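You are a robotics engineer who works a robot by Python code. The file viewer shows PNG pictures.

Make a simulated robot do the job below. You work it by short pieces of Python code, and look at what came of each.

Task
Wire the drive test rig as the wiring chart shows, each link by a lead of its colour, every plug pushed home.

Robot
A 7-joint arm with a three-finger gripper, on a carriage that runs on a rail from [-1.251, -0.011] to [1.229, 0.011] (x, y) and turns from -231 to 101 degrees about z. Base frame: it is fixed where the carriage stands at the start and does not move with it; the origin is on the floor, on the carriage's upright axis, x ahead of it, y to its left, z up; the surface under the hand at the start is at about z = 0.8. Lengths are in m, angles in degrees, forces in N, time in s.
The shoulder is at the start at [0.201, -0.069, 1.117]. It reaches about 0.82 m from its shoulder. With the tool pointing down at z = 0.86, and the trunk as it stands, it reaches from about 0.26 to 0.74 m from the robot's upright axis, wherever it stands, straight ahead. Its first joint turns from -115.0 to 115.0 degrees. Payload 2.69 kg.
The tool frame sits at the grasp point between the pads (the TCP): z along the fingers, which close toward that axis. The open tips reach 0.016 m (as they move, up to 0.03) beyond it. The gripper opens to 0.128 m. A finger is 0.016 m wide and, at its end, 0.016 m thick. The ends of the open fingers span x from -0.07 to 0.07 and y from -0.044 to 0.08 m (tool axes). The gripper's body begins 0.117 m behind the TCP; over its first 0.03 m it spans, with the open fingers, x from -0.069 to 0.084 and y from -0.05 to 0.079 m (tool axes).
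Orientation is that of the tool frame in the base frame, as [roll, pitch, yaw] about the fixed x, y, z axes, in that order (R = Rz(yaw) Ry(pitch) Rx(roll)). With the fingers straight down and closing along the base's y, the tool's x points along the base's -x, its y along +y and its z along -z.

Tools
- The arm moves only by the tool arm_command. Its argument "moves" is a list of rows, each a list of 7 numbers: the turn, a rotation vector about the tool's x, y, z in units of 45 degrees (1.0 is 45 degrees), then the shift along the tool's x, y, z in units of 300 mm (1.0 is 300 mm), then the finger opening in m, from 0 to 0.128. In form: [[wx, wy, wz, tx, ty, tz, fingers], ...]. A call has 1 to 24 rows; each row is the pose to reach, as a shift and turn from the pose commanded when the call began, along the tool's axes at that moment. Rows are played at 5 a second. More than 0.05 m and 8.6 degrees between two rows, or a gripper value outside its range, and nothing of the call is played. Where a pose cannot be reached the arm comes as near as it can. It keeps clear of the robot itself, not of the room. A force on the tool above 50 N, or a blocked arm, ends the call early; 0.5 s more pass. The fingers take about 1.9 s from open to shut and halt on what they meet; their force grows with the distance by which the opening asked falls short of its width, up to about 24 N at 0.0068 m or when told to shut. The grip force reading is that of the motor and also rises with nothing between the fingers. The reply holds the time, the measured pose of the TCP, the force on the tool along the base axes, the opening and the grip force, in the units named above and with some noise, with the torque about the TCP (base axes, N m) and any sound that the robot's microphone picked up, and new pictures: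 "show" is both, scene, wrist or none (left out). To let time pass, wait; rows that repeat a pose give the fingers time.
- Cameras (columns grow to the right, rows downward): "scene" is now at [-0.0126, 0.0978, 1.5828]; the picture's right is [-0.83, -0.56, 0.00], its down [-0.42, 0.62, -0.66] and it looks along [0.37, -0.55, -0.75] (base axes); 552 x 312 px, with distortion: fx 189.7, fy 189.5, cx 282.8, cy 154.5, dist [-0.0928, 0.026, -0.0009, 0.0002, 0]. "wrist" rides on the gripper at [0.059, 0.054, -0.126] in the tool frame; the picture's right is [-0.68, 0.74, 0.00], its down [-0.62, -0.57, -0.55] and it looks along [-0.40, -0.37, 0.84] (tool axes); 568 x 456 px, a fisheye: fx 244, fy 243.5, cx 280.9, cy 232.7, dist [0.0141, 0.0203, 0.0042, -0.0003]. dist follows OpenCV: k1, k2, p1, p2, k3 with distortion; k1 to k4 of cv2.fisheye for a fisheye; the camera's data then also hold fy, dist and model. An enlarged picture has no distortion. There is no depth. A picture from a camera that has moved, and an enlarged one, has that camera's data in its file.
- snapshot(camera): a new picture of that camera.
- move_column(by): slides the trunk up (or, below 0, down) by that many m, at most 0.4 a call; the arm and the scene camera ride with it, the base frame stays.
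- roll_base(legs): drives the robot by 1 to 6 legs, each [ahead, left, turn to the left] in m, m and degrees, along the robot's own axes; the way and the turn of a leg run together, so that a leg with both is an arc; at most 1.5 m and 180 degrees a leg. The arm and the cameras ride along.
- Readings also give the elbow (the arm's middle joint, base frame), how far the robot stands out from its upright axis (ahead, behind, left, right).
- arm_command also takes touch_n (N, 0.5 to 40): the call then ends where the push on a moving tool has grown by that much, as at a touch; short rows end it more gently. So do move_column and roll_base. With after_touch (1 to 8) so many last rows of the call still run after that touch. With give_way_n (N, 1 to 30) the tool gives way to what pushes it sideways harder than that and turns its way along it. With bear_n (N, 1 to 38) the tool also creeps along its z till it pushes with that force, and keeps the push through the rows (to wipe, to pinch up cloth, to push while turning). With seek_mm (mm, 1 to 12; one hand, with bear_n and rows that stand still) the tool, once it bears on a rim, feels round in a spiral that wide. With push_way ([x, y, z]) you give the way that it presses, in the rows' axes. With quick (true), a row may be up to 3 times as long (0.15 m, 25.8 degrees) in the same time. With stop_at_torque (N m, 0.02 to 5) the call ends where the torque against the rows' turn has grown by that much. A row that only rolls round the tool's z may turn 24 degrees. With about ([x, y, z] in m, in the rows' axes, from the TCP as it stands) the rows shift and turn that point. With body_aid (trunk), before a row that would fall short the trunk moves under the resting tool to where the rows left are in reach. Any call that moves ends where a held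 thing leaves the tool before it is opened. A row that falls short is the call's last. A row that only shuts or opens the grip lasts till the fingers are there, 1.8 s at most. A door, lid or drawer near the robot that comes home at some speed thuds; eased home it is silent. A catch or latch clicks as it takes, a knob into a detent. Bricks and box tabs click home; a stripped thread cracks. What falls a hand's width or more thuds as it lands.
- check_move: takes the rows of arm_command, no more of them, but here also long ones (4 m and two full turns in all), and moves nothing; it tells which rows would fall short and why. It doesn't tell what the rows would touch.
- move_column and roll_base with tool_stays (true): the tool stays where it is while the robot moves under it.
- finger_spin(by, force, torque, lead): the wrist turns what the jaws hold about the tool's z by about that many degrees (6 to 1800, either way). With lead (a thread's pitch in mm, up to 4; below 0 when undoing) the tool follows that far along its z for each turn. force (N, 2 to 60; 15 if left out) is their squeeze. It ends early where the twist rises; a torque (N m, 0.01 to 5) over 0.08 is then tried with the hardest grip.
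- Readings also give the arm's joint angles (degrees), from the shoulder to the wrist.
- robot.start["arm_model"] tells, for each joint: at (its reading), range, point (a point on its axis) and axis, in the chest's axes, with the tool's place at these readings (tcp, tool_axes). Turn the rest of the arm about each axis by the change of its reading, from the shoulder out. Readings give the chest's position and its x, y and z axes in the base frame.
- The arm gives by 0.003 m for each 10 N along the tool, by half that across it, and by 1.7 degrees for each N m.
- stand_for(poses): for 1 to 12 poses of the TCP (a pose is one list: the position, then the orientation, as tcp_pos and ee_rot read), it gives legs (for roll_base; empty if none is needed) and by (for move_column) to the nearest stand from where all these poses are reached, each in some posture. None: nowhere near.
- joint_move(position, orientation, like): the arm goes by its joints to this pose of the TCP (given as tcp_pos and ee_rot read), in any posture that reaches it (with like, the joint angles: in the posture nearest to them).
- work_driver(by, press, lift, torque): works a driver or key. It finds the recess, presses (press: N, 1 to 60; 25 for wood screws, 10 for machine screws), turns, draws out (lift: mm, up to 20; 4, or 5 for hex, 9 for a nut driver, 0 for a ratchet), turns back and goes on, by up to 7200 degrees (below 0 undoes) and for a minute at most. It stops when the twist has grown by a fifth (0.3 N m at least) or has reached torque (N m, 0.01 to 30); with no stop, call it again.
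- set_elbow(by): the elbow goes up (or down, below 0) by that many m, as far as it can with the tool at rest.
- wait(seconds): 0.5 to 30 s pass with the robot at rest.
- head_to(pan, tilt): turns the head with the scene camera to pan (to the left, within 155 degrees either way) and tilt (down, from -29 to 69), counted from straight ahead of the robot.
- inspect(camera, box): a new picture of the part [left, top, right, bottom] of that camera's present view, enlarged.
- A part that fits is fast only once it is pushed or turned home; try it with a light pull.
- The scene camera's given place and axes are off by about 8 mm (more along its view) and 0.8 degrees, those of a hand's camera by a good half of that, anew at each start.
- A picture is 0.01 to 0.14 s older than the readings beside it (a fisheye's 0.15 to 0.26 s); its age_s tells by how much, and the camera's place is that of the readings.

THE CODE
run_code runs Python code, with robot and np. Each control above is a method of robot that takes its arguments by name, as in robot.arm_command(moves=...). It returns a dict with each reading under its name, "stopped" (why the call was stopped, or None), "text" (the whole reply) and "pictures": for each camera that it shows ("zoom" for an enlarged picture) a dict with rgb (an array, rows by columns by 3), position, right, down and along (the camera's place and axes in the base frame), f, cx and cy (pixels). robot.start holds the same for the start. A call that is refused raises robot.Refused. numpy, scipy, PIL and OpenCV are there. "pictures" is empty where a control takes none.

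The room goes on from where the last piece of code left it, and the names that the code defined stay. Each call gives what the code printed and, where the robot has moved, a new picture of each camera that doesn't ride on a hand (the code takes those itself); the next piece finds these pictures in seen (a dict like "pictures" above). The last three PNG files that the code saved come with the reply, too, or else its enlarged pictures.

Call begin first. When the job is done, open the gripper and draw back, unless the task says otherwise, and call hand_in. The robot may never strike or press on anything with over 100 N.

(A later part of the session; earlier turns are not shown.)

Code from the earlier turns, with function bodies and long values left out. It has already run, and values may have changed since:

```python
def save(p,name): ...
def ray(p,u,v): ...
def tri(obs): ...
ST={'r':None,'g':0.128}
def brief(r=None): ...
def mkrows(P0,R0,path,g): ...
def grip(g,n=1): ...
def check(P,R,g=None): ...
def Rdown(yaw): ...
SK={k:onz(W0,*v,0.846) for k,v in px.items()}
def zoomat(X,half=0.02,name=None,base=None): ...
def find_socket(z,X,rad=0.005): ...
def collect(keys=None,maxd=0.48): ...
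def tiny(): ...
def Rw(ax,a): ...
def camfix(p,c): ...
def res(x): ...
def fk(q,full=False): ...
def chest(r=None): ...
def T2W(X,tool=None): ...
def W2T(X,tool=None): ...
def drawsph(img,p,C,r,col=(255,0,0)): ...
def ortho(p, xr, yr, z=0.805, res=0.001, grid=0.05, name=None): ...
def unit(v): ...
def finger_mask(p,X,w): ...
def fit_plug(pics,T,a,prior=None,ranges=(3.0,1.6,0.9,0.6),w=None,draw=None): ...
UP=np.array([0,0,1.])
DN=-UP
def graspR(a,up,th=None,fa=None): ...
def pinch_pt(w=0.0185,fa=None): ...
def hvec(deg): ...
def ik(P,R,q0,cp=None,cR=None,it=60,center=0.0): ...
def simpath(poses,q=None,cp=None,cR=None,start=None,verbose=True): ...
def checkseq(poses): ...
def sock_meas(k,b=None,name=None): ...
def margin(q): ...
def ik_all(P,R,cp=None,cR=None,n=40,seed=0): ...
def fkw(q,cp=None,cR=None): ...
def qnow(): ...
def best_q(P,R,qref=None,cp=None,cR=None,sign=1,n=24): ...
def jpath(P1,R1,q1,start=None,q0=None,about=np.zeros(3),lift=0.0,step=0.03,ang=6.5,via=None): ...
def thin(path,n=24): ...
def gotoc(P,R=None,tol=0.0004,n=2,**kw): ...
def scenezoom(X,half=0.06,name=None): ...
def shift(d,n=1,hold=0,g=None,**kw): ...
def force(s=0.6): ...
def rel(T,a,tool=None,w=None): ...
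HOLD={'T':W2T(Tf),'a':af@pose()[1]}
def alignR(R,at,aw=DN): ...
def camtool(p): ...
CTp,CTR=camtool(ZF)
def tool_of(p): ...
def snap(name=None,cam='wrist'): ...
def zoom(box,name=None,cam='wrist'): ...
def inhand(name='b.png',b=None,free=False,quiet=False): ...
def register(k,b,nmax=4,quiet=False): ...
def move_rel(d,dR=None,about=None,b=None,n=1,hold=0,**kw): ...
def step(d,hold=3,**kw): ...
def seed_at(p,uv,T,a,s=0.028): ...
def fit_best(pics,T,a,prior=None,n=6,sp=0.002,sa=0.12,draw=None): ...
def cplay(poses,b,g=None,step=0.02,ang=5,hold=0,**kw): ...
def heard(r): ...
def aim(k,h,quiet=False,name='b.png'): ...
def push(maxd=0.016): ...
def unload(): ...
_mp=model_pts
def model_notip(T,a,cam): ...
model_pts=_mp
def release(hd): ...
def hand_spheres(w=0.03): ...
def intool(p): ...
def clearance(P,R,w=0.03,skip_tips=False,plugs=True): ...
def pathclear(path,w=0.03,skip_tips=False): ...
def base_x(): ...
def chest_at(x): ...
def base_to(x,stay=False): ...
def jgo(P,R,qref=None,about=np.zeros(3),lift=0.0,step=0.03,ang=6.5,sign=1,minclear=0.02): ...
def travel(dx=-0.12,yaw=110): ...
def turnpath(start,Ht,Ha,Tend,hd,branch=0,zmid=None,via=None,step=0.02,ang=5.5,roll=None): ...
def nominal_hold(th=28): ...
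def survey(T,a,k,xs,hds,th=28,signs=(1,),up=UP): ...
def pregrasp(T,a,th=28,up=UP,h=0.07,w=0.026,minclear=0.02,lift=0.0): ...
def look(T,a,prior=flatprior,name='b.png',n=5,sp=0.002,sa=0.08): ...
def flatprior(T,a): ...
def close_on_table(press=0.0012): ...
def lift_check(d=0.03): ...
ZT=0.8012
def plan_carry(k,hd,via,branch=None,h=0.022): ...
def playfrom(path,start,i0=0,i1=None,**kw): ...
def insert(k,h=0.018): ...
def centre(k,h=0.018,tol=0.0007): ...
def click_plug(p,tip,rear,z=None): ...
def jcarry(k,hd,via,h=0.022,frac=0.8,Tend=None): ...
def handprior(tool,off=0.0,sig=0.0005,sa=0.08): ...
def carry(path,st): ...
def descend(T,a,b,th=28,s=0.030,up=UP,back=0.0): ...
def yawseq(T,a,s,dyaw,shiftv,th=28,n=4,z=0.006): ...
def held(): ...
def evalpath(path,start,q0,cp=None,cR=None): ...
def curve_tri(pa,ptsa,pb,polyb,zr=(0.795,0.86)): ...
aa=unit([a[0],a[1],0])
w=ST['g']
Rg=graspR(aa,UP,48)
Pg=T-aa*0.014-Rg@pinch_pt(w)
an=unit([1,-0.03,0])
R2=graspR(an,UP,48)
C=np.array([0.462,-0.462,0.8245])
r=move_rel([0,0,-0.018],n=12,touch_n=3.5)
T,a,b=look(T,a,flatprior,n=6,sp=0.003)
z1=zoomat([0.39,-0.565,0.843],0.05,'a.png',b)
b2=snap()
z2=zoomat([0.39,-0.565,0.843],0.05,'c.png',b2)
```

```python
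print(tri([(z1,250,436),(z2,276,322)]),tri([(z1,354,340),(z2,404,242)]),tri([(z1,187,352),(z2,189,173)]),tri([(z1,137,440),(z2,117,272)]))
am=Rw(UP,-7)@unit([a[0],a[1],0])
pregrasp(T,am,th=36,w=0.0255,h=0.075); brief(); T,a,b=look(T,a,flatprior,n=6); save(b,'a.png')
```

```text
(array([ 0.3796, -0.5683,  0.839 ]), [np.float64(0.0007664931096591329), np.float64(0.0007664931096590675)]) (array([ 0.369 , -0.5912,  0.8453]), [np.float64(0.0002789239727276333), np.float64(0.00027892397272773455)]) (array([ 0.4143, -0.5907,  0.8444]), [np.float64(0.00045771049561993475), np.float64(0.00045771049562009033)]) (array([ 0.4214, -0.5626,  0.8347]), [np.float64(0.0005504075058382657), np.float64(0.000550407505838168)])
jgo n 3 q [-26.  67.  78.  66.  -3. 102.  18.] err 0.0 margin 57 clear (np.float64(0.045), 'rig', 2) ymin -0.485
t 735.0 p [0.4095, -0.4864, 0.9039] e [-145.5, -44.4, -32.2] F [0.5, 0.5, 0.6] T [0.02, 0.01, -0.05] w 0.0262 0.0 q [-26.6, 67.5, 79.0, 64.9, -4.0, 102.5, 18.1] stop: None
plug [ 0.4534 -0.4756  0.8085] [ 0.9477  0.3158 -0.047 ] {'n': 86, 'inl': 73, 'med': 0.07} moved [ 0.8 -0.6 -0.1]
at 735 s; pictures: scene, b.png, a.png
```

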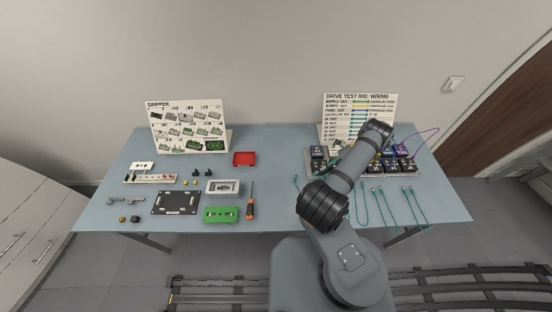

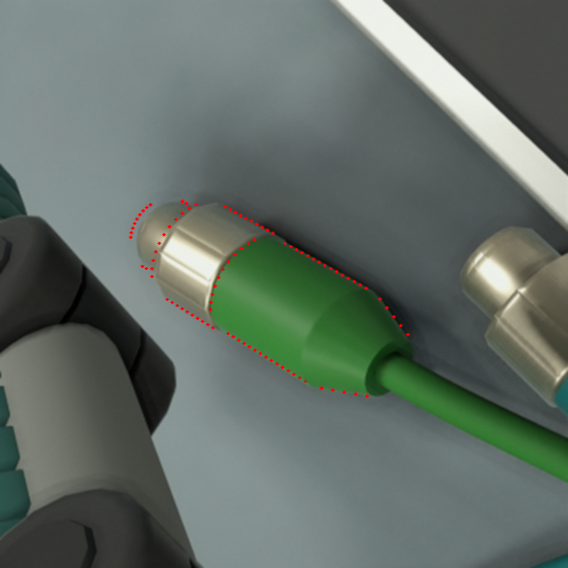

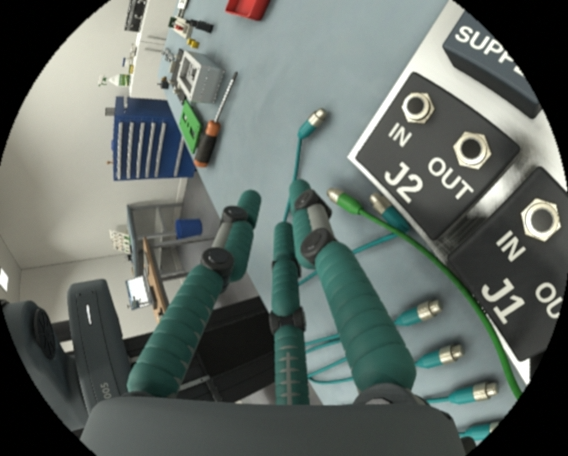

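```python
def tiltprior(T,a):
    zc=(T-a*0.008)[2]-0.0073*np.sqrt(1-a[2]**2)
    return [(zc-ZT)/0.0012,a[2]/0.2]
T,a,b=look(T,a,tiltprior,n=6)
print(np.degrees(np.arcsin(a[2])),(T-a*0.03))
```

```text
plug [ 0.4524 -0.4759  0.8081] [ 0.9326  0.3378 -0.1268] {'n': 89, 'inl': 85, 'med': 0.038} moved [-1.1 -0.2 -0.4]
-7.2845265580037895 [ 0.4244 -0.486   0.8119]
at 735 s; pictures: b.png
```

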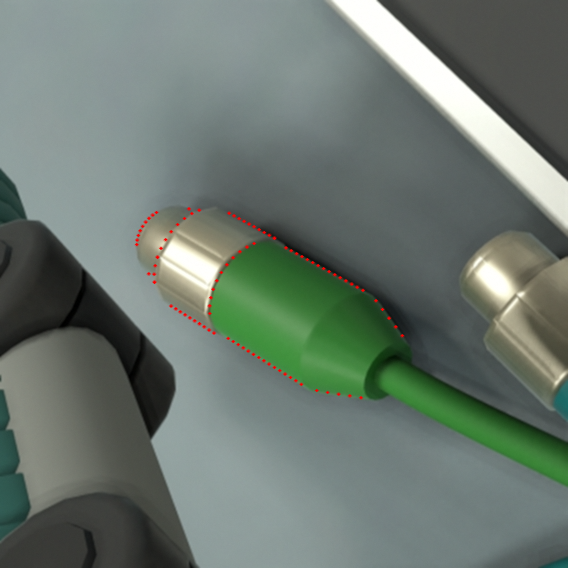

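```python
def descend2(T,a,b,Rg,s=0.029,zc=None):
    w=ST['g']; C=T-a*s; zc=ZT+0.0085 if zc is None else zc; C=np.array([C[0],C[1],zc]); Pg=C-Rg@pinch_pt(w)
    cplay([(Pg+UP*0.04,Rg),(Pg+UP*0.017,Rg)],b,step=0.015,touch_n=6)
    if ST['r']['stopped']: brief(); return False
    r=move_rel([0,0,-0.020],n=13,touch_n=3.5); st=r['stopped']; force(0.5)
    b=snap(); z=zoomat(T-a*0.022,0.03,None,b)
    T2,a2,inf=fit_best([z],T,a,tiltprior,n=3,sp=0.001,sa=0.04,draw='b.png')
    print('touch:',st and st[:18],ST['r']['force'],rel(T2,a2,b['tool']),inf,'pinch z',round(T2W(pinch_pt(w),b['tool'])[2],4))
    HOLD['T']=W2T(T2,b['tool']); HOLD['a']=a2@b['tool'][1]
    return bool(st)
def lift_slow():
    for dz,n in ((0.004,3),(0.006,3),(0.02,4)):
        r=shift([0,0,dz],n=n)
        if r['gripper_width']<0.015: print('LOST',r['stopped']); return None
    force(0.5); brief(); b=snap(); tool=b['tool']; z=zoomat(T2W(HOLD['T']-HOLD['a']*0.018,tool),0.028,None,b)
    T,a,inf=fit_best([z],T2W(HOLD['T'],tool),tool[1]@HOLD['a'],handprior(tool),n=5,sp=0.001,sa=0.06,draw='b.png'); print(rel(T,a,tool),inf)
    HOLD['T']=W2T(T,tool); HOLD['a']=a@tool[1]; return b
Rg=graspR(Rw(UP,-6)@unit([a[0],a[1],0]),UP,36)
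if descend2(T,a,b,Rg,s=0.028): snap('a.png')
```

```text
touch: stopped in row 13: [-0.8, 0.6, 0.7] pinch 28.6 mm from tip, axis offset (A,side,z) [-2.5  0.5  2. ] mm, theta 36.5, side angle -7.0 {'n': 54, 'inl': 49, 'med': 0.016} pinch z 0.811
at 741 s; pictures: scene, b.png, a.png
```

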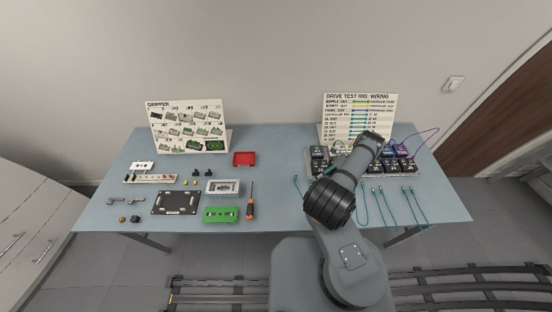

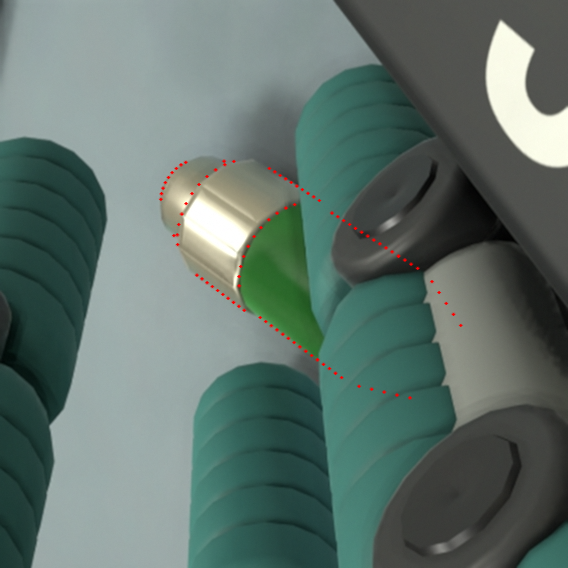

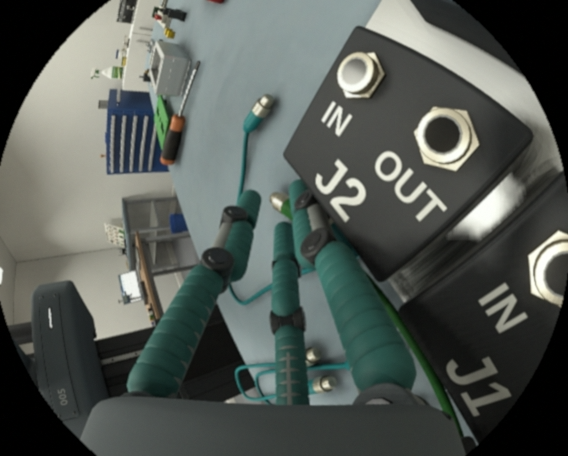

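```python
close_on_table(0.0018); force(0.5); brief(); b=lift_slow()
```

```text
closed 0.0183 22.8 [-1.6, -0.1, 4.9]
t 744.0 p [0.4139, -0.4889, 0.8304] e [-145.5, -44.4, -30.6] F [-1.1, 0.1, 4.4] T [0.01, -0.06, 0.03] w 0.0183 22.7 q [-19.8, 58.5, 91.9, 55.2, -1.3, 98.4, 18.8] stop: None
t 747.6 p [0.4135, -0.4899, 0.859] e [-145.4, -44.6, -30.2] F [-0.5, 0.7, -0.8] T [-0.01, -0.02, 0.02] w 0.0183 22.7 q [-21.6, 60.5, 86.8, 59.5, -2.3, 99.9, 18.1] stop: None
pinch 27.3 mm from tip, axis offset (A,side,z) [-1.9  0.1  1.4] mm, theta 36.0, side angle -5.9 {'n': 43, 'inl': 39, 'med': 0.032}
at 748 s; pictures: scene, b.png
```

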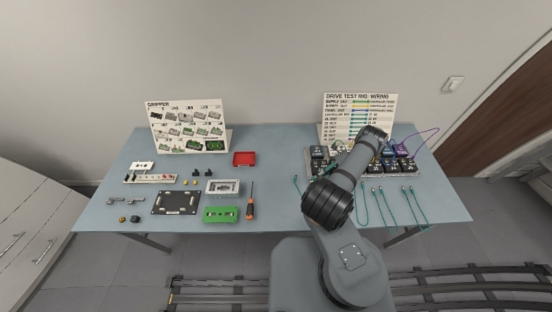

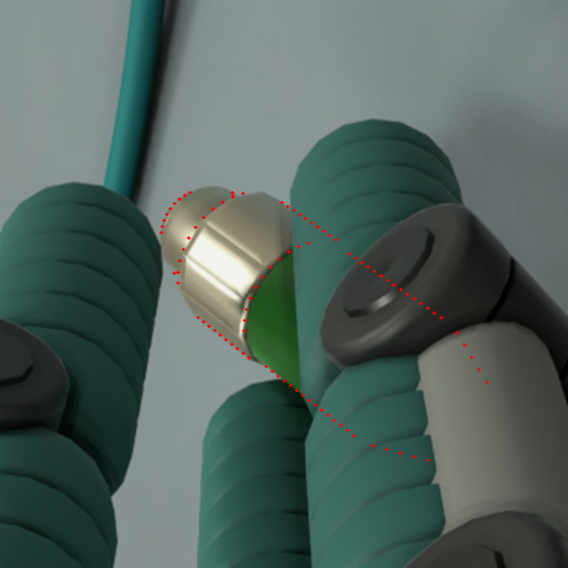

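```python
shift([0.01,0.01,0.045],n=4); b=snap(); st=b['tool']
m,path=jcarry('SUPPLY',-140,[[0.46,-0.52,0.91],[0.44,-0.64,0.905],[0.395,-0.69,0.895]],frac=0.9,h=0.025)
if m>12 and carry(path,st):
    b=snap('a.png'); inhand('b.png',b); scenezoom([0.35,-0.6,0.85],0.22,'c.png')
```

```text
hd -140 margin 22 n 20 clear (np.float64(0.032), 'rig', 19) [-86.  93.  75.  54. -54.  32. 102.]
  plug axis [[0.9, 0.4, -0.1], [0.8, 0.5, -0.4], [0.5, 0.5, -0.7], [0.3, 0.5, -0.8], [0.1, 0.2, -1.0], [-0.0, 0.0, -1.0]]
t 754.8 p [0.4076, -0.6788, 0.916] e [154.2, 27.3, 2.0] F [0.0, -0.4, 0.3] T [-0.01, -0.01, 0.0] w 0.0183 22.6 q [-88.3, 94.8, 75.2, 52.4, -53.5, 32.4, 101.7] stop: None
pinch 26.4 mm from tip, axis offset (A,side,z) [-1.6  0.3  1.3] mm, theta 38.0, side angle -5.4 {'n': 40, 'inl': 39, 'med': 0.032}
at 755 s; pictures: scene, a.png, b.png, c.png
```

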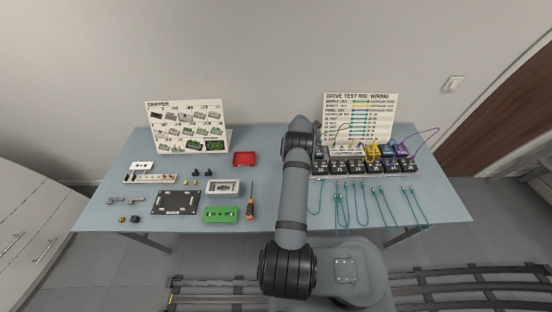

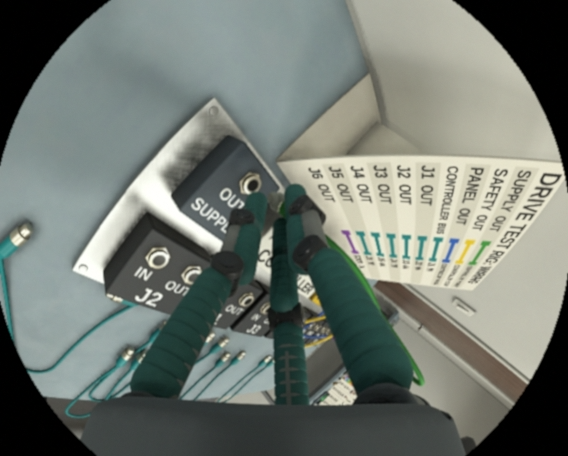

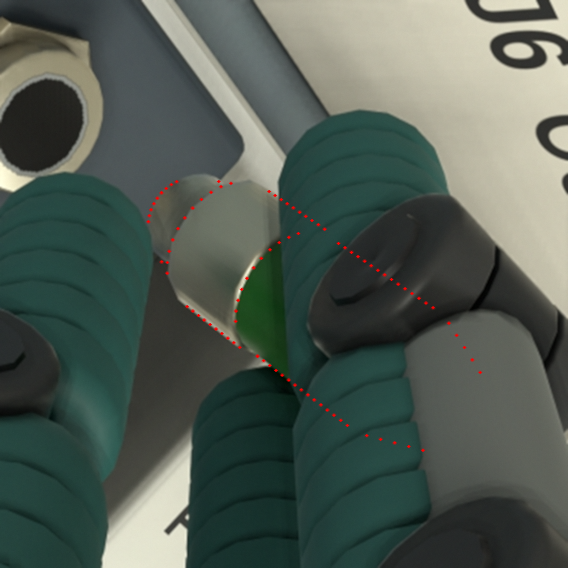

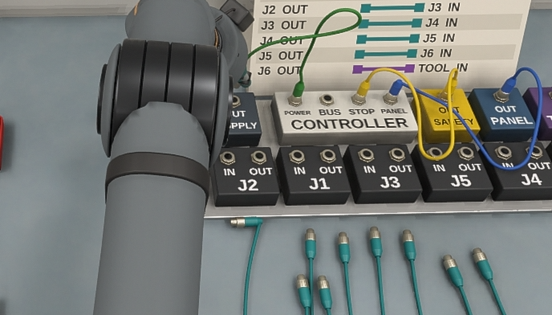

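```python
ok=insert('SUPPLY'); print(ok); brief()
```

```text
pinch 26.4 mm from tip, axis offset (A,side,z) [-1.6  0.3  1.3] mm, theta 38.0, side angle -5.4 {'n': 39, 'inl': 38, 'med': 0.033}
reg ['SUPPLY'] d [-0.46  2.    0.07] res 1.2
tip error mm [ 0.54 -1.06  9.33] tilt [1.8 0.4] {'n': 39, 'inl': 38, 'med': 0.033}
tip error mm [-0.08  0.36  0.9 ] tilt [0. 0.] {'n': 39, 'inl': 38, 'med': 0.028}
touch stopped in row 11: [-1.1, 1.8, 0.0]
push [-2.2, 3.1, 10.2] [-0.08, 0.25, -0.06] [] 
   10 [-2.77, 3.66, 10.94] [-0.05, 0.26, -0.12] 0.0183 []
   12 [-3.31, 2.59, 12.09] [-0.14, 0.26, -0.08] 0.0183 ['heard: snap']
   14 [-2.5, 2.18, 11.01] [-0.15, 0.26, -0.06] 0.0183 []
   16 [-2.54, 3.28, 16.87] [-0.15, 0.29, -0.08] 0.0183 []
unloaded [-3.6 -0.4  1.3]
pull [-3.11, 0.08, -1.28]
True
t 771.6 p [0.4056, -0.6784, 0.8792] e [153.8, 29.2, 1.9] F [-3.3, 1.1, 2.0] T [0.04, 0.11, -0.06] w 0.0183 22.4 q [-89.2, 94.9, 82.7, 46.0, -59.5, 32.7, 107.1] stop: None
at 772 s; pictures: scene, b.png
```

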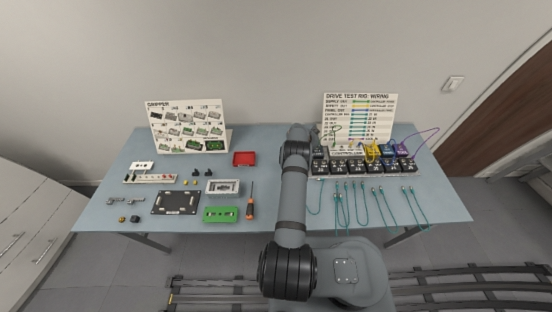

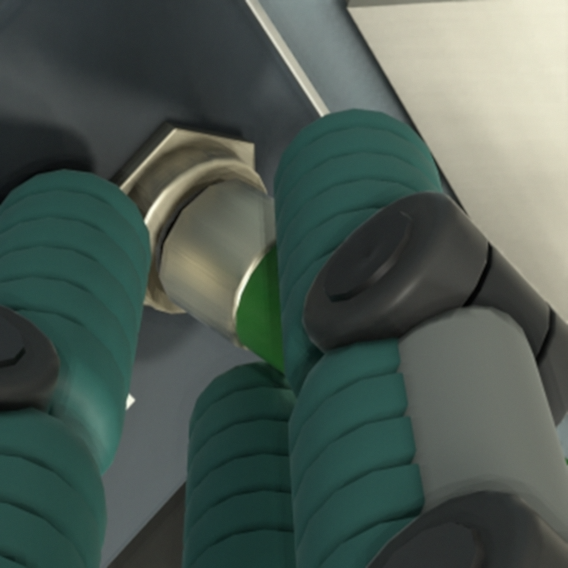

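```python
def release(hd,tight=False):
    h=hvec(hd)
    if tight: grip(0.0235); move_rel(-h*0.002+UP*0.005,n=2)
    grip(0.034 if not tight else 0.03)
    r=move_rel(-h*0.025+UP*0.02,n=4,touch_n=5)
    if r['stopped']: print('release stopped',r['force']); return r
    r=move_rel(-h*0.03+UP*0.05,n=4,touch_n=5)
    if r['stopped']: print('release stopped',r['force']); return r
    force(); brief(); return r
release(-140,True); move_rel([0.03,0.10,0.06],n=6); force(1.0); b=snap('a.png')
scenezoom([0.2,-0.62,0.87],0.24,'c.png')
def seat_check(k,b,name=None):
    global model_pts
    z=zoomat(SK[k]+[0,0,0.016],0.028,None,b); X=register(k,b,quiet=True)
    model_pts=model_notip
    try: T,a,inf=fit_best([z],X-[0,0,0.008],DN,lambda T,a:[(T[0]-X[0])/0.0004,(T[1]-X[1])/0.0004,a[0]/0.02,a[1]/0.02],n=3,sp=0.001,sa=0.02,draw=name)
    finally: model_pts=_mp
    print(k,'depth mm',np.round((T-X)*1e3,1),'tilt',np.round(np.degrees(a[:2]),1),inf)
seat_check('SUPPLY',b,'b.png'); seat_check('CPOWER',b)
```

```text
t 779.0 p [0.4512, -0.6415, 0.9548] e [153.9, 28.9, 1.7] F [0.4, 0.1, 0.0] T [-0.01, 0.01, 0.03] w 0.03 0.0 q [-102.2, 102.5, 69.0, 57.9, -59.1, 37.6, 108.2] stop: None
SUPPLY depth mm [-0.3  0.5 -5.7] tilt [ 0.  -0.1] {'n': 71, 'inl': 65, 'med': 0.051}
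CPOWER depth mm [-0.2  0.  -8.8] tilt [0.9 0. ] {'n': 71, 'inl': 70, 'med': 0.029}
at 782 s; pictures: scene, a.png, c.png, b.png
```

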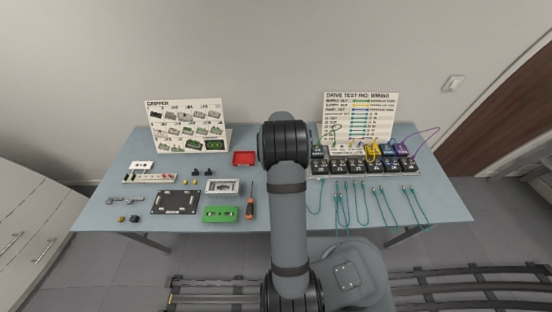

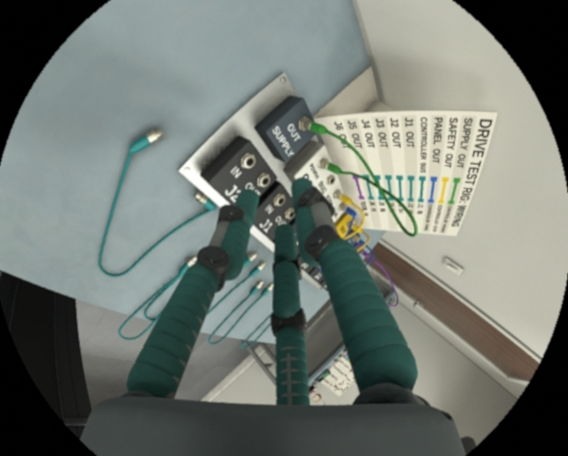

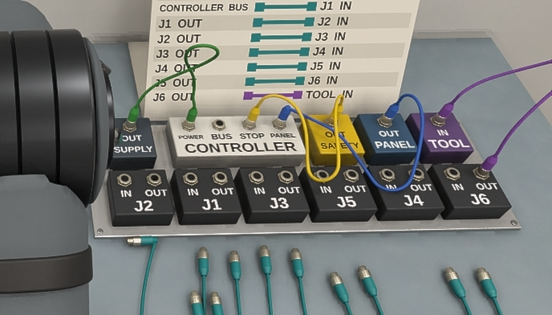

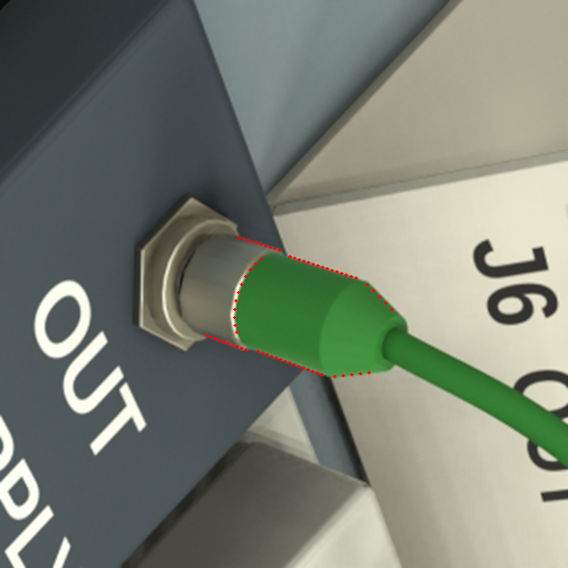

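```python
def camlook(cam,target,roll_up=UP,extra=0):
    """tool pose that puts the hand camera at cam with target in the clear upper part of its picture"""
    d=unit(np.array(target)-np.array(cam)); rt=unit(np.cross(d,roll_up)); dn=np.cross(d,rt)
    Rc=np.array([rt,dn,d]).T@Rw([0,0,1],extra)@Rw([1,0,0],-30)
    R=Rc@CTR.T; return np.array(cam)-R@CTp,R
for ex in (0,90,180,-90):
    P,R=camlook([0.55,-0.62,0.925],SK['SUPPLY'],UP,ex); q=best_q(P,R); print(ex,P,np.round(R[:,2],2),clearance(P,R,0.03),None if q is None else np.round(q))
```

```text
0 [ 0.4627 -0.6597  0.8015] [-0.85 -0.39 -0.34] (np.float64(-0.013), 'table') [ -48.   24.  114.   28. -105.   87. -107.]
90 [ 0.4672 -0.7406  0.8696] [-0.86 -0.32 -0.4 ] (np.float64(0.010357874863804933), 'rig') None
180 [ 0.4087 -0.6857  0.9386] [-0.81 -0.37 -0.46] (np.float64(0.021326639450265184), 'plugs') [-80.  72.  90.  37. -96.  71.  56.]
-90 [ 0.4042 -0.6049  0.8705] [-0.8  -0.44 -0.4 ] (np.float64(-0.0085), 'rig') [-104.   97.   99.   38. -108.   68.  163.]
at 782 s; pictures: none, as the robot has not moved
```

```python
def repinch_pose(k,hd,th=22,s=0.031):
    R=graspR(DN,-hvec(hd),th); return SK[k]+[0,0,s-0.008]-R@pinch_pt(),R
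grip(0.036); P,R=repinch_pose('SUPPLY',-140); h=hvec(-140)
jgo(P-h*0.05+UP*0.06,R); force(0.5); b=snap(); cplay([(P-h*0.035+UP*0.012,R)],b); force(); b=snap('a.png'); seat_check('SUPPLY',b,'b.png')
```

```text
jgo n 5 q [-59.  63.  55.  79. -39.  39.  87.] err 0.0 margin 9 clear (np.float64(0.055), 'plugs', 4) ymin -0.652
Traceback (most recent call last):
  File "code123", line 5, in <module>
    jgo(P-h*0.05+UP*0.06,R); force(0.5); b=snap(); cplay([(P-h*0.035+UP*0.012,R)],b); force(); b=snap('a.png'); seat_check('SUPPLY',b,'b.png')
                                                                                                                ~~~~~~~~~~^^^^^^^^^^^^^^^^^^^^
  File "code121", line 17, in seat_check
    try: T,a,inf=fit_best([z],X-[0,0,0.008],DN,lambda T,a:[(T[0]-X[0])/0.0004,(T[1]-X[1])/0.0004,a[0]/0.02,a[1]/0.02],n=3,sp=0.001,sa=0.02,draw=name)
                 ~~~~~~~~^^^^^^^^^^^^^^^^^^^^^^^^^^^^^^^^^^^^^^^^^^^^^^^^^^^^^^^^^^^^^^^^^^^^^^^^^^^^^^^^^^^^^^^^^^^^^^^^^^^^^^^^^^^^^^^^^^^^^^^^^^^^
  File "code44", line 13, in fit_best
    return fit_plug(pics,best[1],best[2],prior,ranges=(0.6,),draw=draw)
                         ~~~~^^^
TypeError: 'NoneType' object is not subscriptable
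at 787 s; pictures: scene, a.png
```

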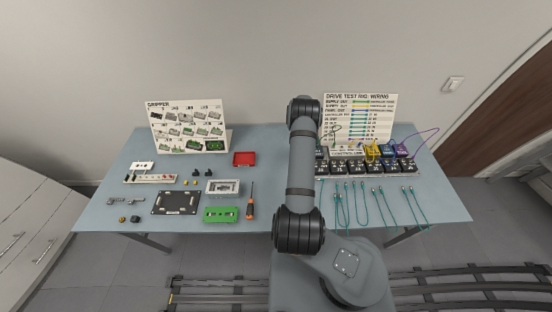

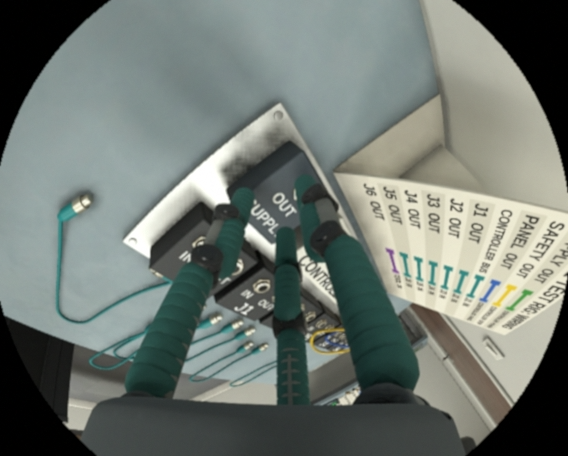

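```python
cplay([(P-h*0.02+UP*0.003,R),(P+UP*0.003,R)],b,step=0.006,touch_n=4); force(); brief(); b=snap('a.png')
z=zoomat(SK['SUPPLY']+[0,0,0.016],0.028,None,b); model_pts=model_notip
try: T,a,inf=fit_best([z],SK['SUPPLY']-[0,0,0.007],DN,lambda T,a:[a[0]/0.02,a[1]/0.02],n=6,sp=0.0015,sa=0.02,draw='b.png')
finally: model_pts=_mp
print(T,a,inf,rel(T,a,b['tool'],0.0185)); save(z,'c.png')
```

```text
t 789.1 p [0.4022, -0.6821, 0.8923] e [168.6, 19.2, 8.0] F [-0.8, -0.1, 0.5] T [0.0, 0.0, 0.0] w 0.0362 0.0 q [-51.1, 57.8, 66.5, 70.7, -39.8, 34.5, 88.7] stop: None
[ 0.3876 -0.6941  0.8407] [ 0.0022  0.0431 -0.9991] {'n': 54, 'inl': 42, 'med': 0.09} pinch 33.9 mm from tip, axis offset (A,side,z) [-2.6  1.1  1.2] mm, theta 23.8, side angle -1.7
at 789 s; pictures: scene, a.png, b.png, c.png
```

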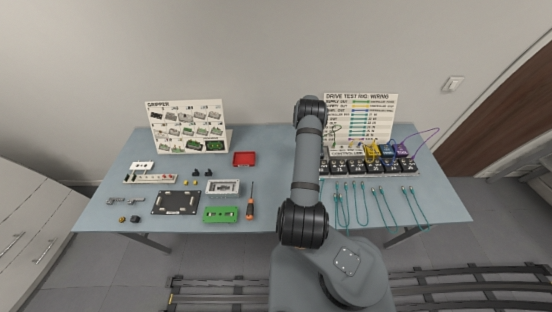

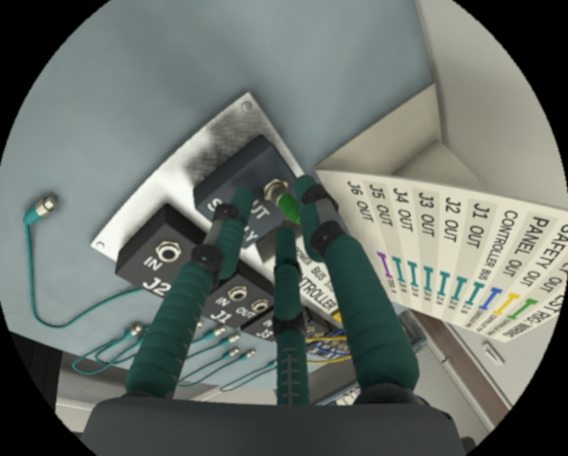

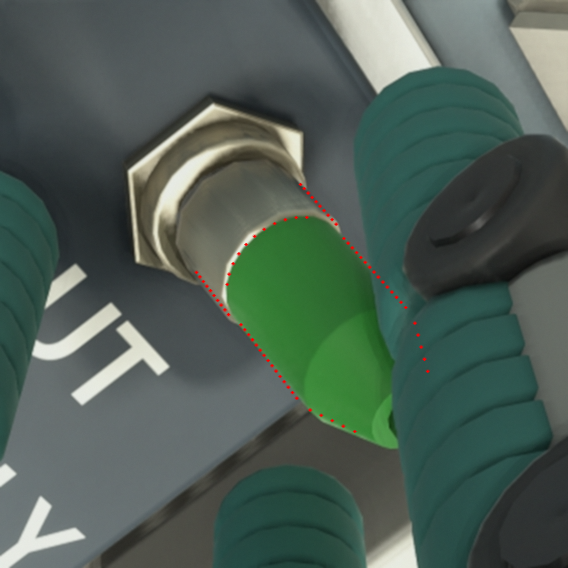

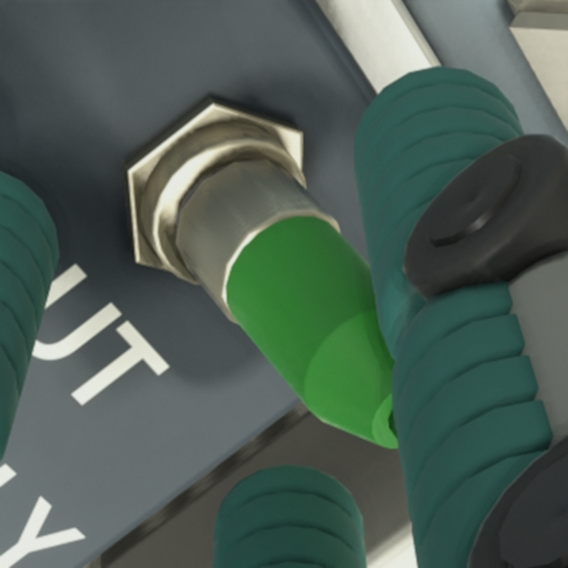

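```python
tool=b['tool']; Cp=T-a*0.0295; d=Cp-T2W(pinch_pt(),tool); print(d)
move_rel(d,n=2); grip(0.022); grip(0.0,2); force(); brief(); b=snap(); box=[245,160,315,230]; zb=zoom(box,'a.png')
for i in range(6):
    r=move_rel([0,0,-0.002],n=2,hold=3); print(r.get('mean force'),r['torque'],r['gripper_width'],heard(r))
    if r['force'][2]>15.5: break
unload(); za=zoom(box,'b.png')
```

```text
[-0.0015 -0.0025 -0.0045]
t 792.4 p [0.4005, -0.6838, 0.8874] e [168.5, 19.2, 8.0] F [-1.1, -1.2, 1.0] T [-0.08, 0.06, 0.02] w 0.0179 23.6 q [-50.7, 57.5, 67.4, 69.9, -40.0, 34.3, 88.9] stop: None
[-0.52, -0.39, 4.56] [-0.08, 0.07, 0.0] 0.0179 []
[-0.31, -0.03, 6.28] [-0.07, 0.11, -0.02] 0.0179 []
[-0.31, 0.86, 11.57] [-0.11, 0.15, -0.01] 0.0179 []
[-0.64, 1.09, 13.69] [-0.1, 0.21, -0.03] 0.0179 []
[0.01, 2.64, 16.89] [-0.11, 0.26, -0.03] 0.0179 []
unloaded [2.2 1.3 0.5]
at 800 s; pictures: scene, a.png, b.png
```

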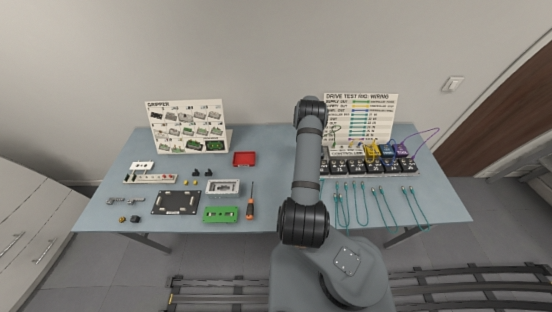

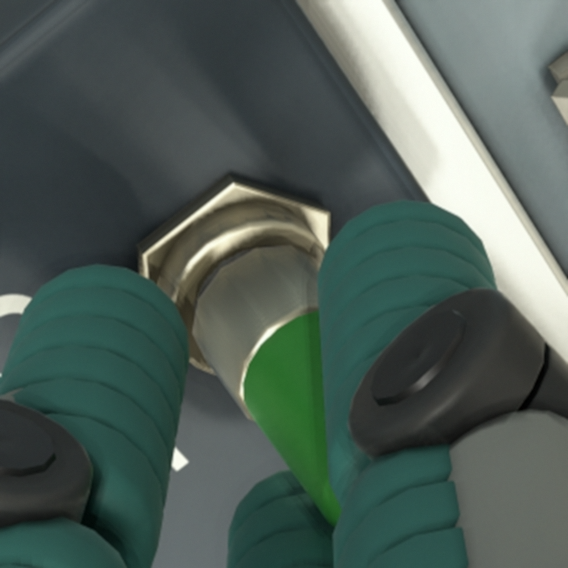

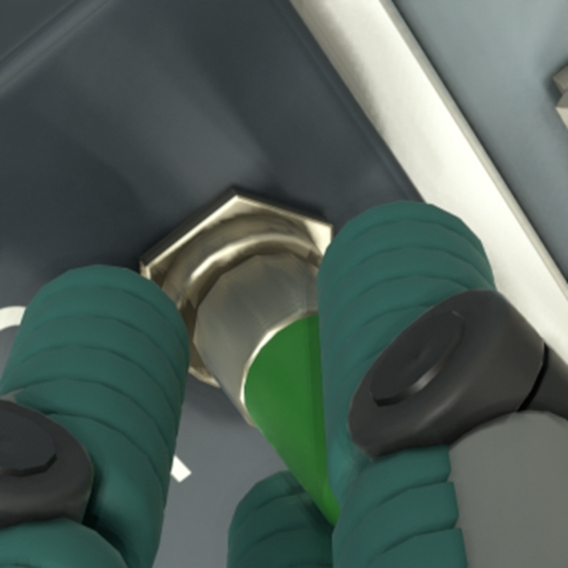

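```python
release(-140); move_rel([0.03,0.10,0.06],n=6); force(0.5); b=snap(); seat_check('SUPPLY',b)
jgo([0.42,-0.50,1.06],Rw([1,0,0],15)@Rdown(90)); base_to(0.2); 
jgo([0.40,-0.52,1.05],Rw([1,0,0],22)@Rdown(132)); grip(0.128); force(); brief(); b=snap('a.png'); ortho(b,(0.05,0.7),(-0.7,-0.18),z=0.808,name='b.png'); bT=b
```

```text
t 806.0 p [0.4432, -0.65, 0.9588] e [168.6, 19.0, 8.0] F [0.0, -0.6, 0.0] T [0.02, 0.03, 0.0] w 0.0334 0.0 q [-58.9, 62.3, 54.2, 80.4, -39.4, 38.4, 88.7] stop: None
SUPPLY depth mm [-0.1  0.4 -6. ] tilt [-0.4 -0.1] {'n': 70, 'inl': 55, 'med': 0.039}
jgo n 14 q [-32.  44.  32.  94. -27.  81. -34.] err 0.0 margin 28 clear (np.float64(0.142), 'rig', 0) ymin -0.547
base [0.2009, 0.0029, -91.2] None
jgo n 7 q [-34.  18.  45.  74. -25.  99. -59.] err 0.0 margin 50 clear (np.float64(0.166), 'rig', 6) ymin -0.52
t 818.2 p [0.3996, -0.5198, 1.0503] e [164.9, -16.3, 134.2] F [-0.3, -0.4, 0.3] T [-0.01, 0.01, -0.05] w 0.128 0.1 q [-32.5, 15.8, 45.5, 73.9, -24.5, 98.7, -58.6] stop: None
at 818 s; pictures: scene, a.png, b.png
```

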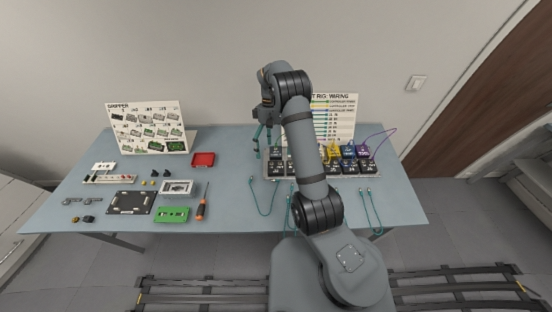

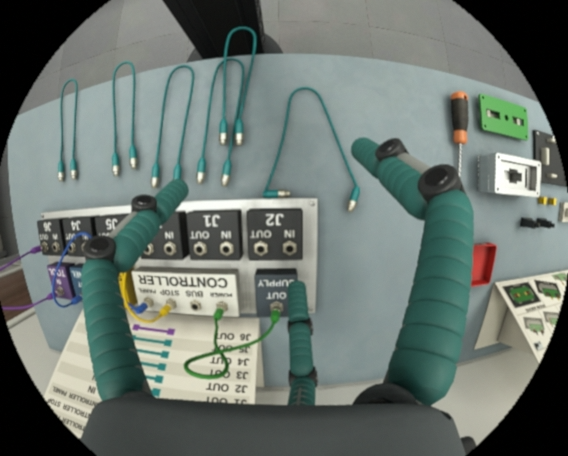

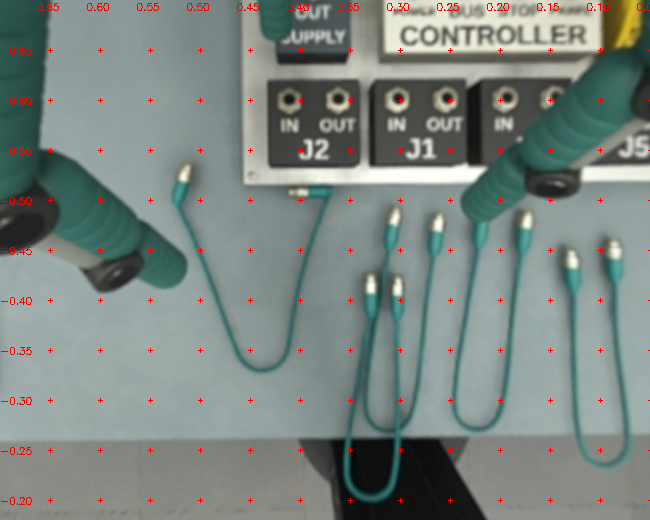

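```python
def pick(T,a,th=28,s=0.029,h=0.075,side=0.0,w=0.026,go=True):
    if go: 
        if pregrasp(T,a,th=th,h=h,w=w) is None: return None
    T2,a2,b=look(T,a,tiltprior,n=6,sp=0.003)
    if LASTFIT['inl']<60: print('poor fit'); return None
    aa=unit([a2[0],a2[1],0]); Rg=graspR(aa,UP,th)
    if not descend2(T2+np.cross(UP,aa)*side,a2,b,Rg,s=s): return None
    close_on_table(0.0015); return lift_slow()
LASTFIT={}
def look(T,a,prior=flatprior,name='b.png',n=5,sp=0.002,sa=0.08):
    b=snap(); z=zoomat(np.array(T)-unit(a)*0.022,0.035,None,b)
    T2,a2,inf=fit_best([z],np.array(T,float),unit(a),prior,n=n,sp=sp,sa=sa,draw=name); print('plug',T2,a2,inf,'moved',np.round((T2-T)*1e3,1)); LASTFIT.update(inf)
    return T2,a2,b
T,a=click_plug(b,(350,211),(357,188)); print(T,a); T,a,b=look(T,a,flatprior,n=6,sp=0.003)
grip(0.026); b=pick(T,a)
```

```text
[ 0.5126 -0.539   0.8085] [-0.2782 -0.9605  0.    ]
plug [ 0.5124 -0.5385  0.8081] [-0.295  -0.9555  0.0021] {'n': 94, 'inl': 94, 'med': 0.015} moved [-0.2  0.5 -0.4]
jgo n 19 q [ -40.  -37.   73.  109. -108.   73.   12.] err 0.0001 margin 38 clear (np.float64(0.074), 'rig', 16) ymin -0.518
plug [ 0.514  -0.5378  0.808 ] [-0.2909 -0.9567  0.0102] {'n': 92, 'inl': 91, 'med': 0.019} moved [ 1.6  0.7 -0.1]
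touch: stopped in row 13: [-0.3, -0.3, 0.1] pinch 30.2 mm from tip, axis offset (A,side,z) [-2.6  0.   1.4] mm, theta 28.9, side angle 0.5 {'n': 48, 'inl': 47, 'med': 0.012} pinch z 0.8108
closed 0.0179 19.4 [-0.5, 1.1, 5.9]
t 837.0 p [0.5258, -0.4955, 0.8558] e [-137.2, -49.7, -157.3] F [-0.4, -0.3, -0.7] T [0.01, 0.0, 0.0] w 0.0179 19.9 q [-41.1, -35.1, 82.0, 101.7, -110.4, 72.6, 14.0] stop: None
pinch 29.1 mm from tip, axis offset (A,side,z) [-1.6 -0.1  0.9] mm, theta 28.8, side angle -0.2 {'n': 45, 'inl': 44, 'med': 0.017}
at 837 s; pictures: scene, b.png
```

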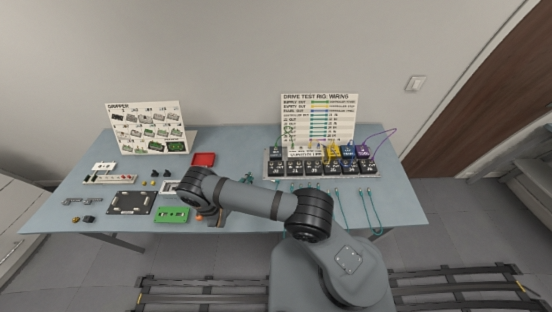

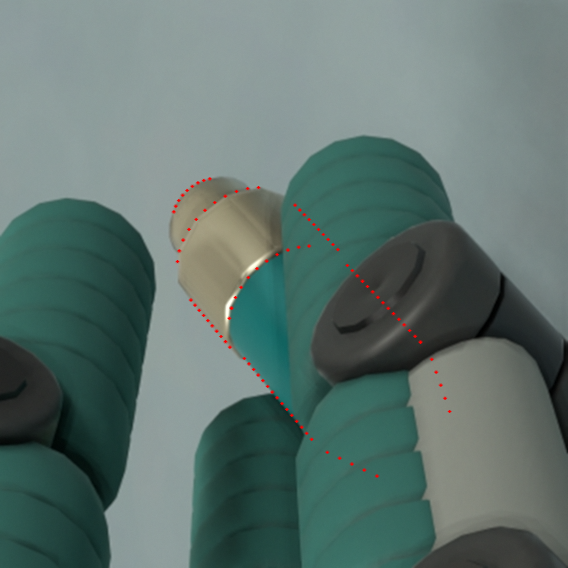

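```python
P0,R0=b['tool']
seq=[(np.array([0.50,-0.48,1.0]),R0),(np.array([0.46,-0.48,1.15]),R0),(np.array([0.48,-0.48,1.28]),R0),(np.array([0.60,-0.48,1.28]),R0)]
qs,w=simpath(seq,start=b['tool']); c=robot.check_move(moves=mkrows(P0,R0,seq,0.0))['text']; print(c)
if 'every row' in c:
    cplay(seq[:3],b,step=0.02); force(1.5); brief(); b=snap('a.png'); scenezoom([0.47,-0.45,1.0],0.3,'c.png')
```

```text
[ -40.  -39.   53.  127. -106.   73.   10.] 0.0
[-41. -35.  17. 139. -98.  77. -18.] 0.0
[-46. -28.   1. 121. -92.  90. -58.] 0.0
[-55. -22.  21.  94. -93.  97. -67.] 0.0
every row is in reach
t 843.6 p [0.4791, -0.4805, 1.2817] e [-137.2, -49.7, -157.3] F [-0.9, -0.1, 0.3] T [0.01, -0.01, 0.01] w 0.0179 20.2 q [-46.4, -27.3, 0.1, 120.9, -92.0, 89.6, -58.9] stop: None
at 845 s; pictures: scene, a.png, c.png
```

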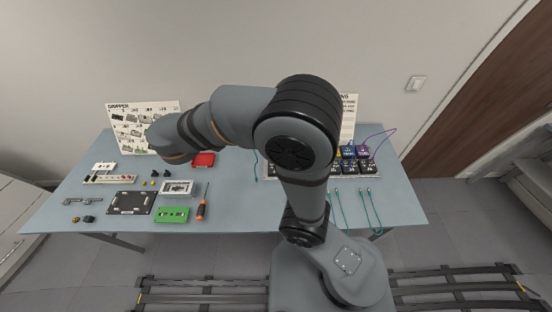

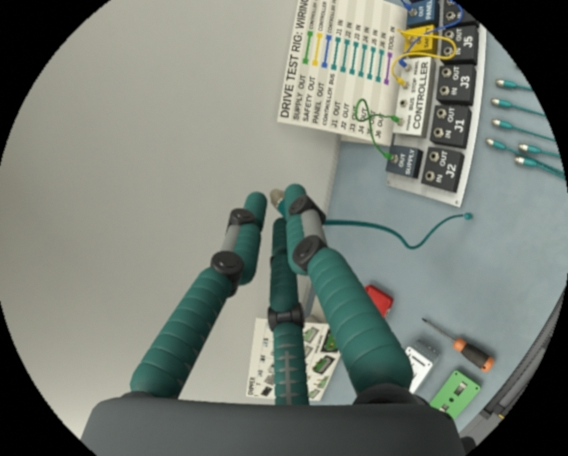

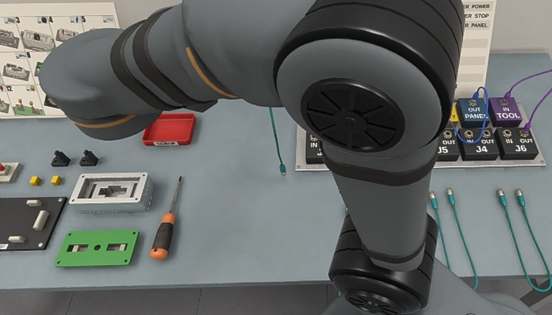

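```python
zs=scenezoom([0.47,-0.45,1.0],0.3,None); X,e=tri([(zs,283,171),(b,468,216)]); print(X,e)
z=zoomat(X,0.04,'a.png',b); zs2=scenezoom(X,0.06,'c.png')
```

```text
[ 0.4701 -0.4644  0.9145] [np.float64(0.006469947824437597), np.float64(0.006469947824437589)]
at 846 s; pictures: a.png, c.png
```

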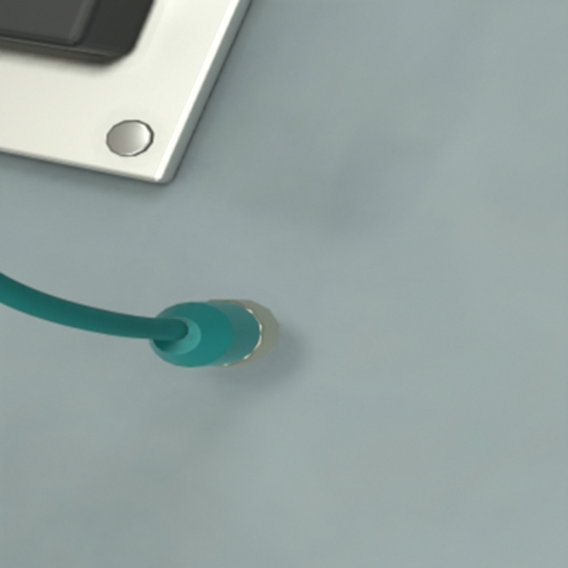

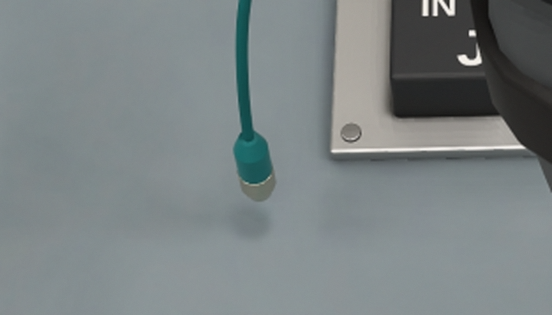

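```python
o,d=ray(z,205,334); dist=z['f']*0.0138/64/(d@z['along']); C=o+d*dist; print(dist,C)
a0=unit([-0.25,0.1,-1]); print(fit_best([z],C+a0*0.033,a0,None,n=10,sp=0.002,sa=0.15,draw='a.png'))
```

```text
0.5262791130714515 [ 0.4861 -0.4824  0.8569]
(array([ 0.4861, -0.483 ,  0.8294]), array([ 0.0037, -0.0127, -0.9999]), {'n': 79, 'inl': 74, 'med': 0.054})
at 846 s; pictures: a.png
```

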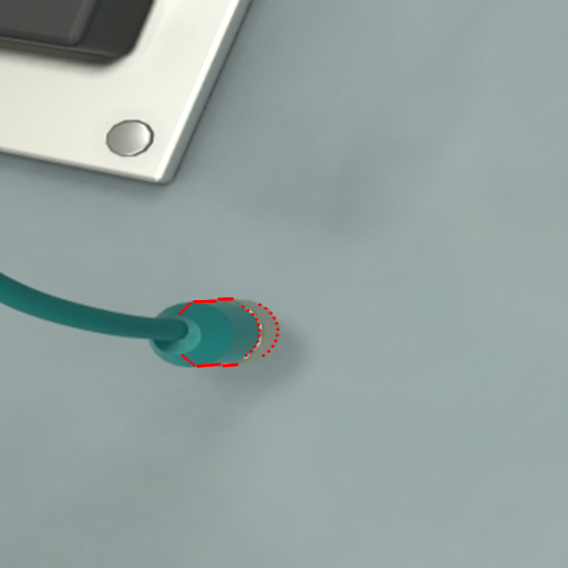

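```python
shift([0.115,0.012,0],n=12); force(2.0)
shift([0,0,-0.025],n=4); shift([-0.05,0,-0.04],n=8); shift([-0.05,0,-0.035],n=6); force(0.5); brief(); b=snap('a.png')
base_to(base_x()-0.09); shift([0,0,-0.10],n=8); base_to(base_x()-0.11); brief(); b=snap('b.png'); scenezoom([0.45,-0.47,0.85],0.25,'c.png')
```

```text
t 856.9 p [0.4955, -0.4697, 1.1811] e [-137.2, -49.7, -157.3] F [0.4, -1.4, 0.1] T [0.01, 0.02, 0.02] w 0.0179 19.4 q [-44.5, -33.7, 15.0, 130.7, -93.7, 81.6, -30.5] stop: None
base [0.1096, 0.0035, -91.2] None
base [0.0066, -0.0022, -91.5] None
t 863.7 p [0.2995, -0.4715, 1.0814] e [-137.2, -49.7, -157.3] F [-0.4, 0.9, -0.3] T [0.02, 0.0, -0.02] w 0.0179 19.6 q [-41.0, -38.7, 34.6, 133.5, -99.5, 74.7, -4.3] stop: None
at 864 s; pictures: scene, a.png, b.png, c.png
```

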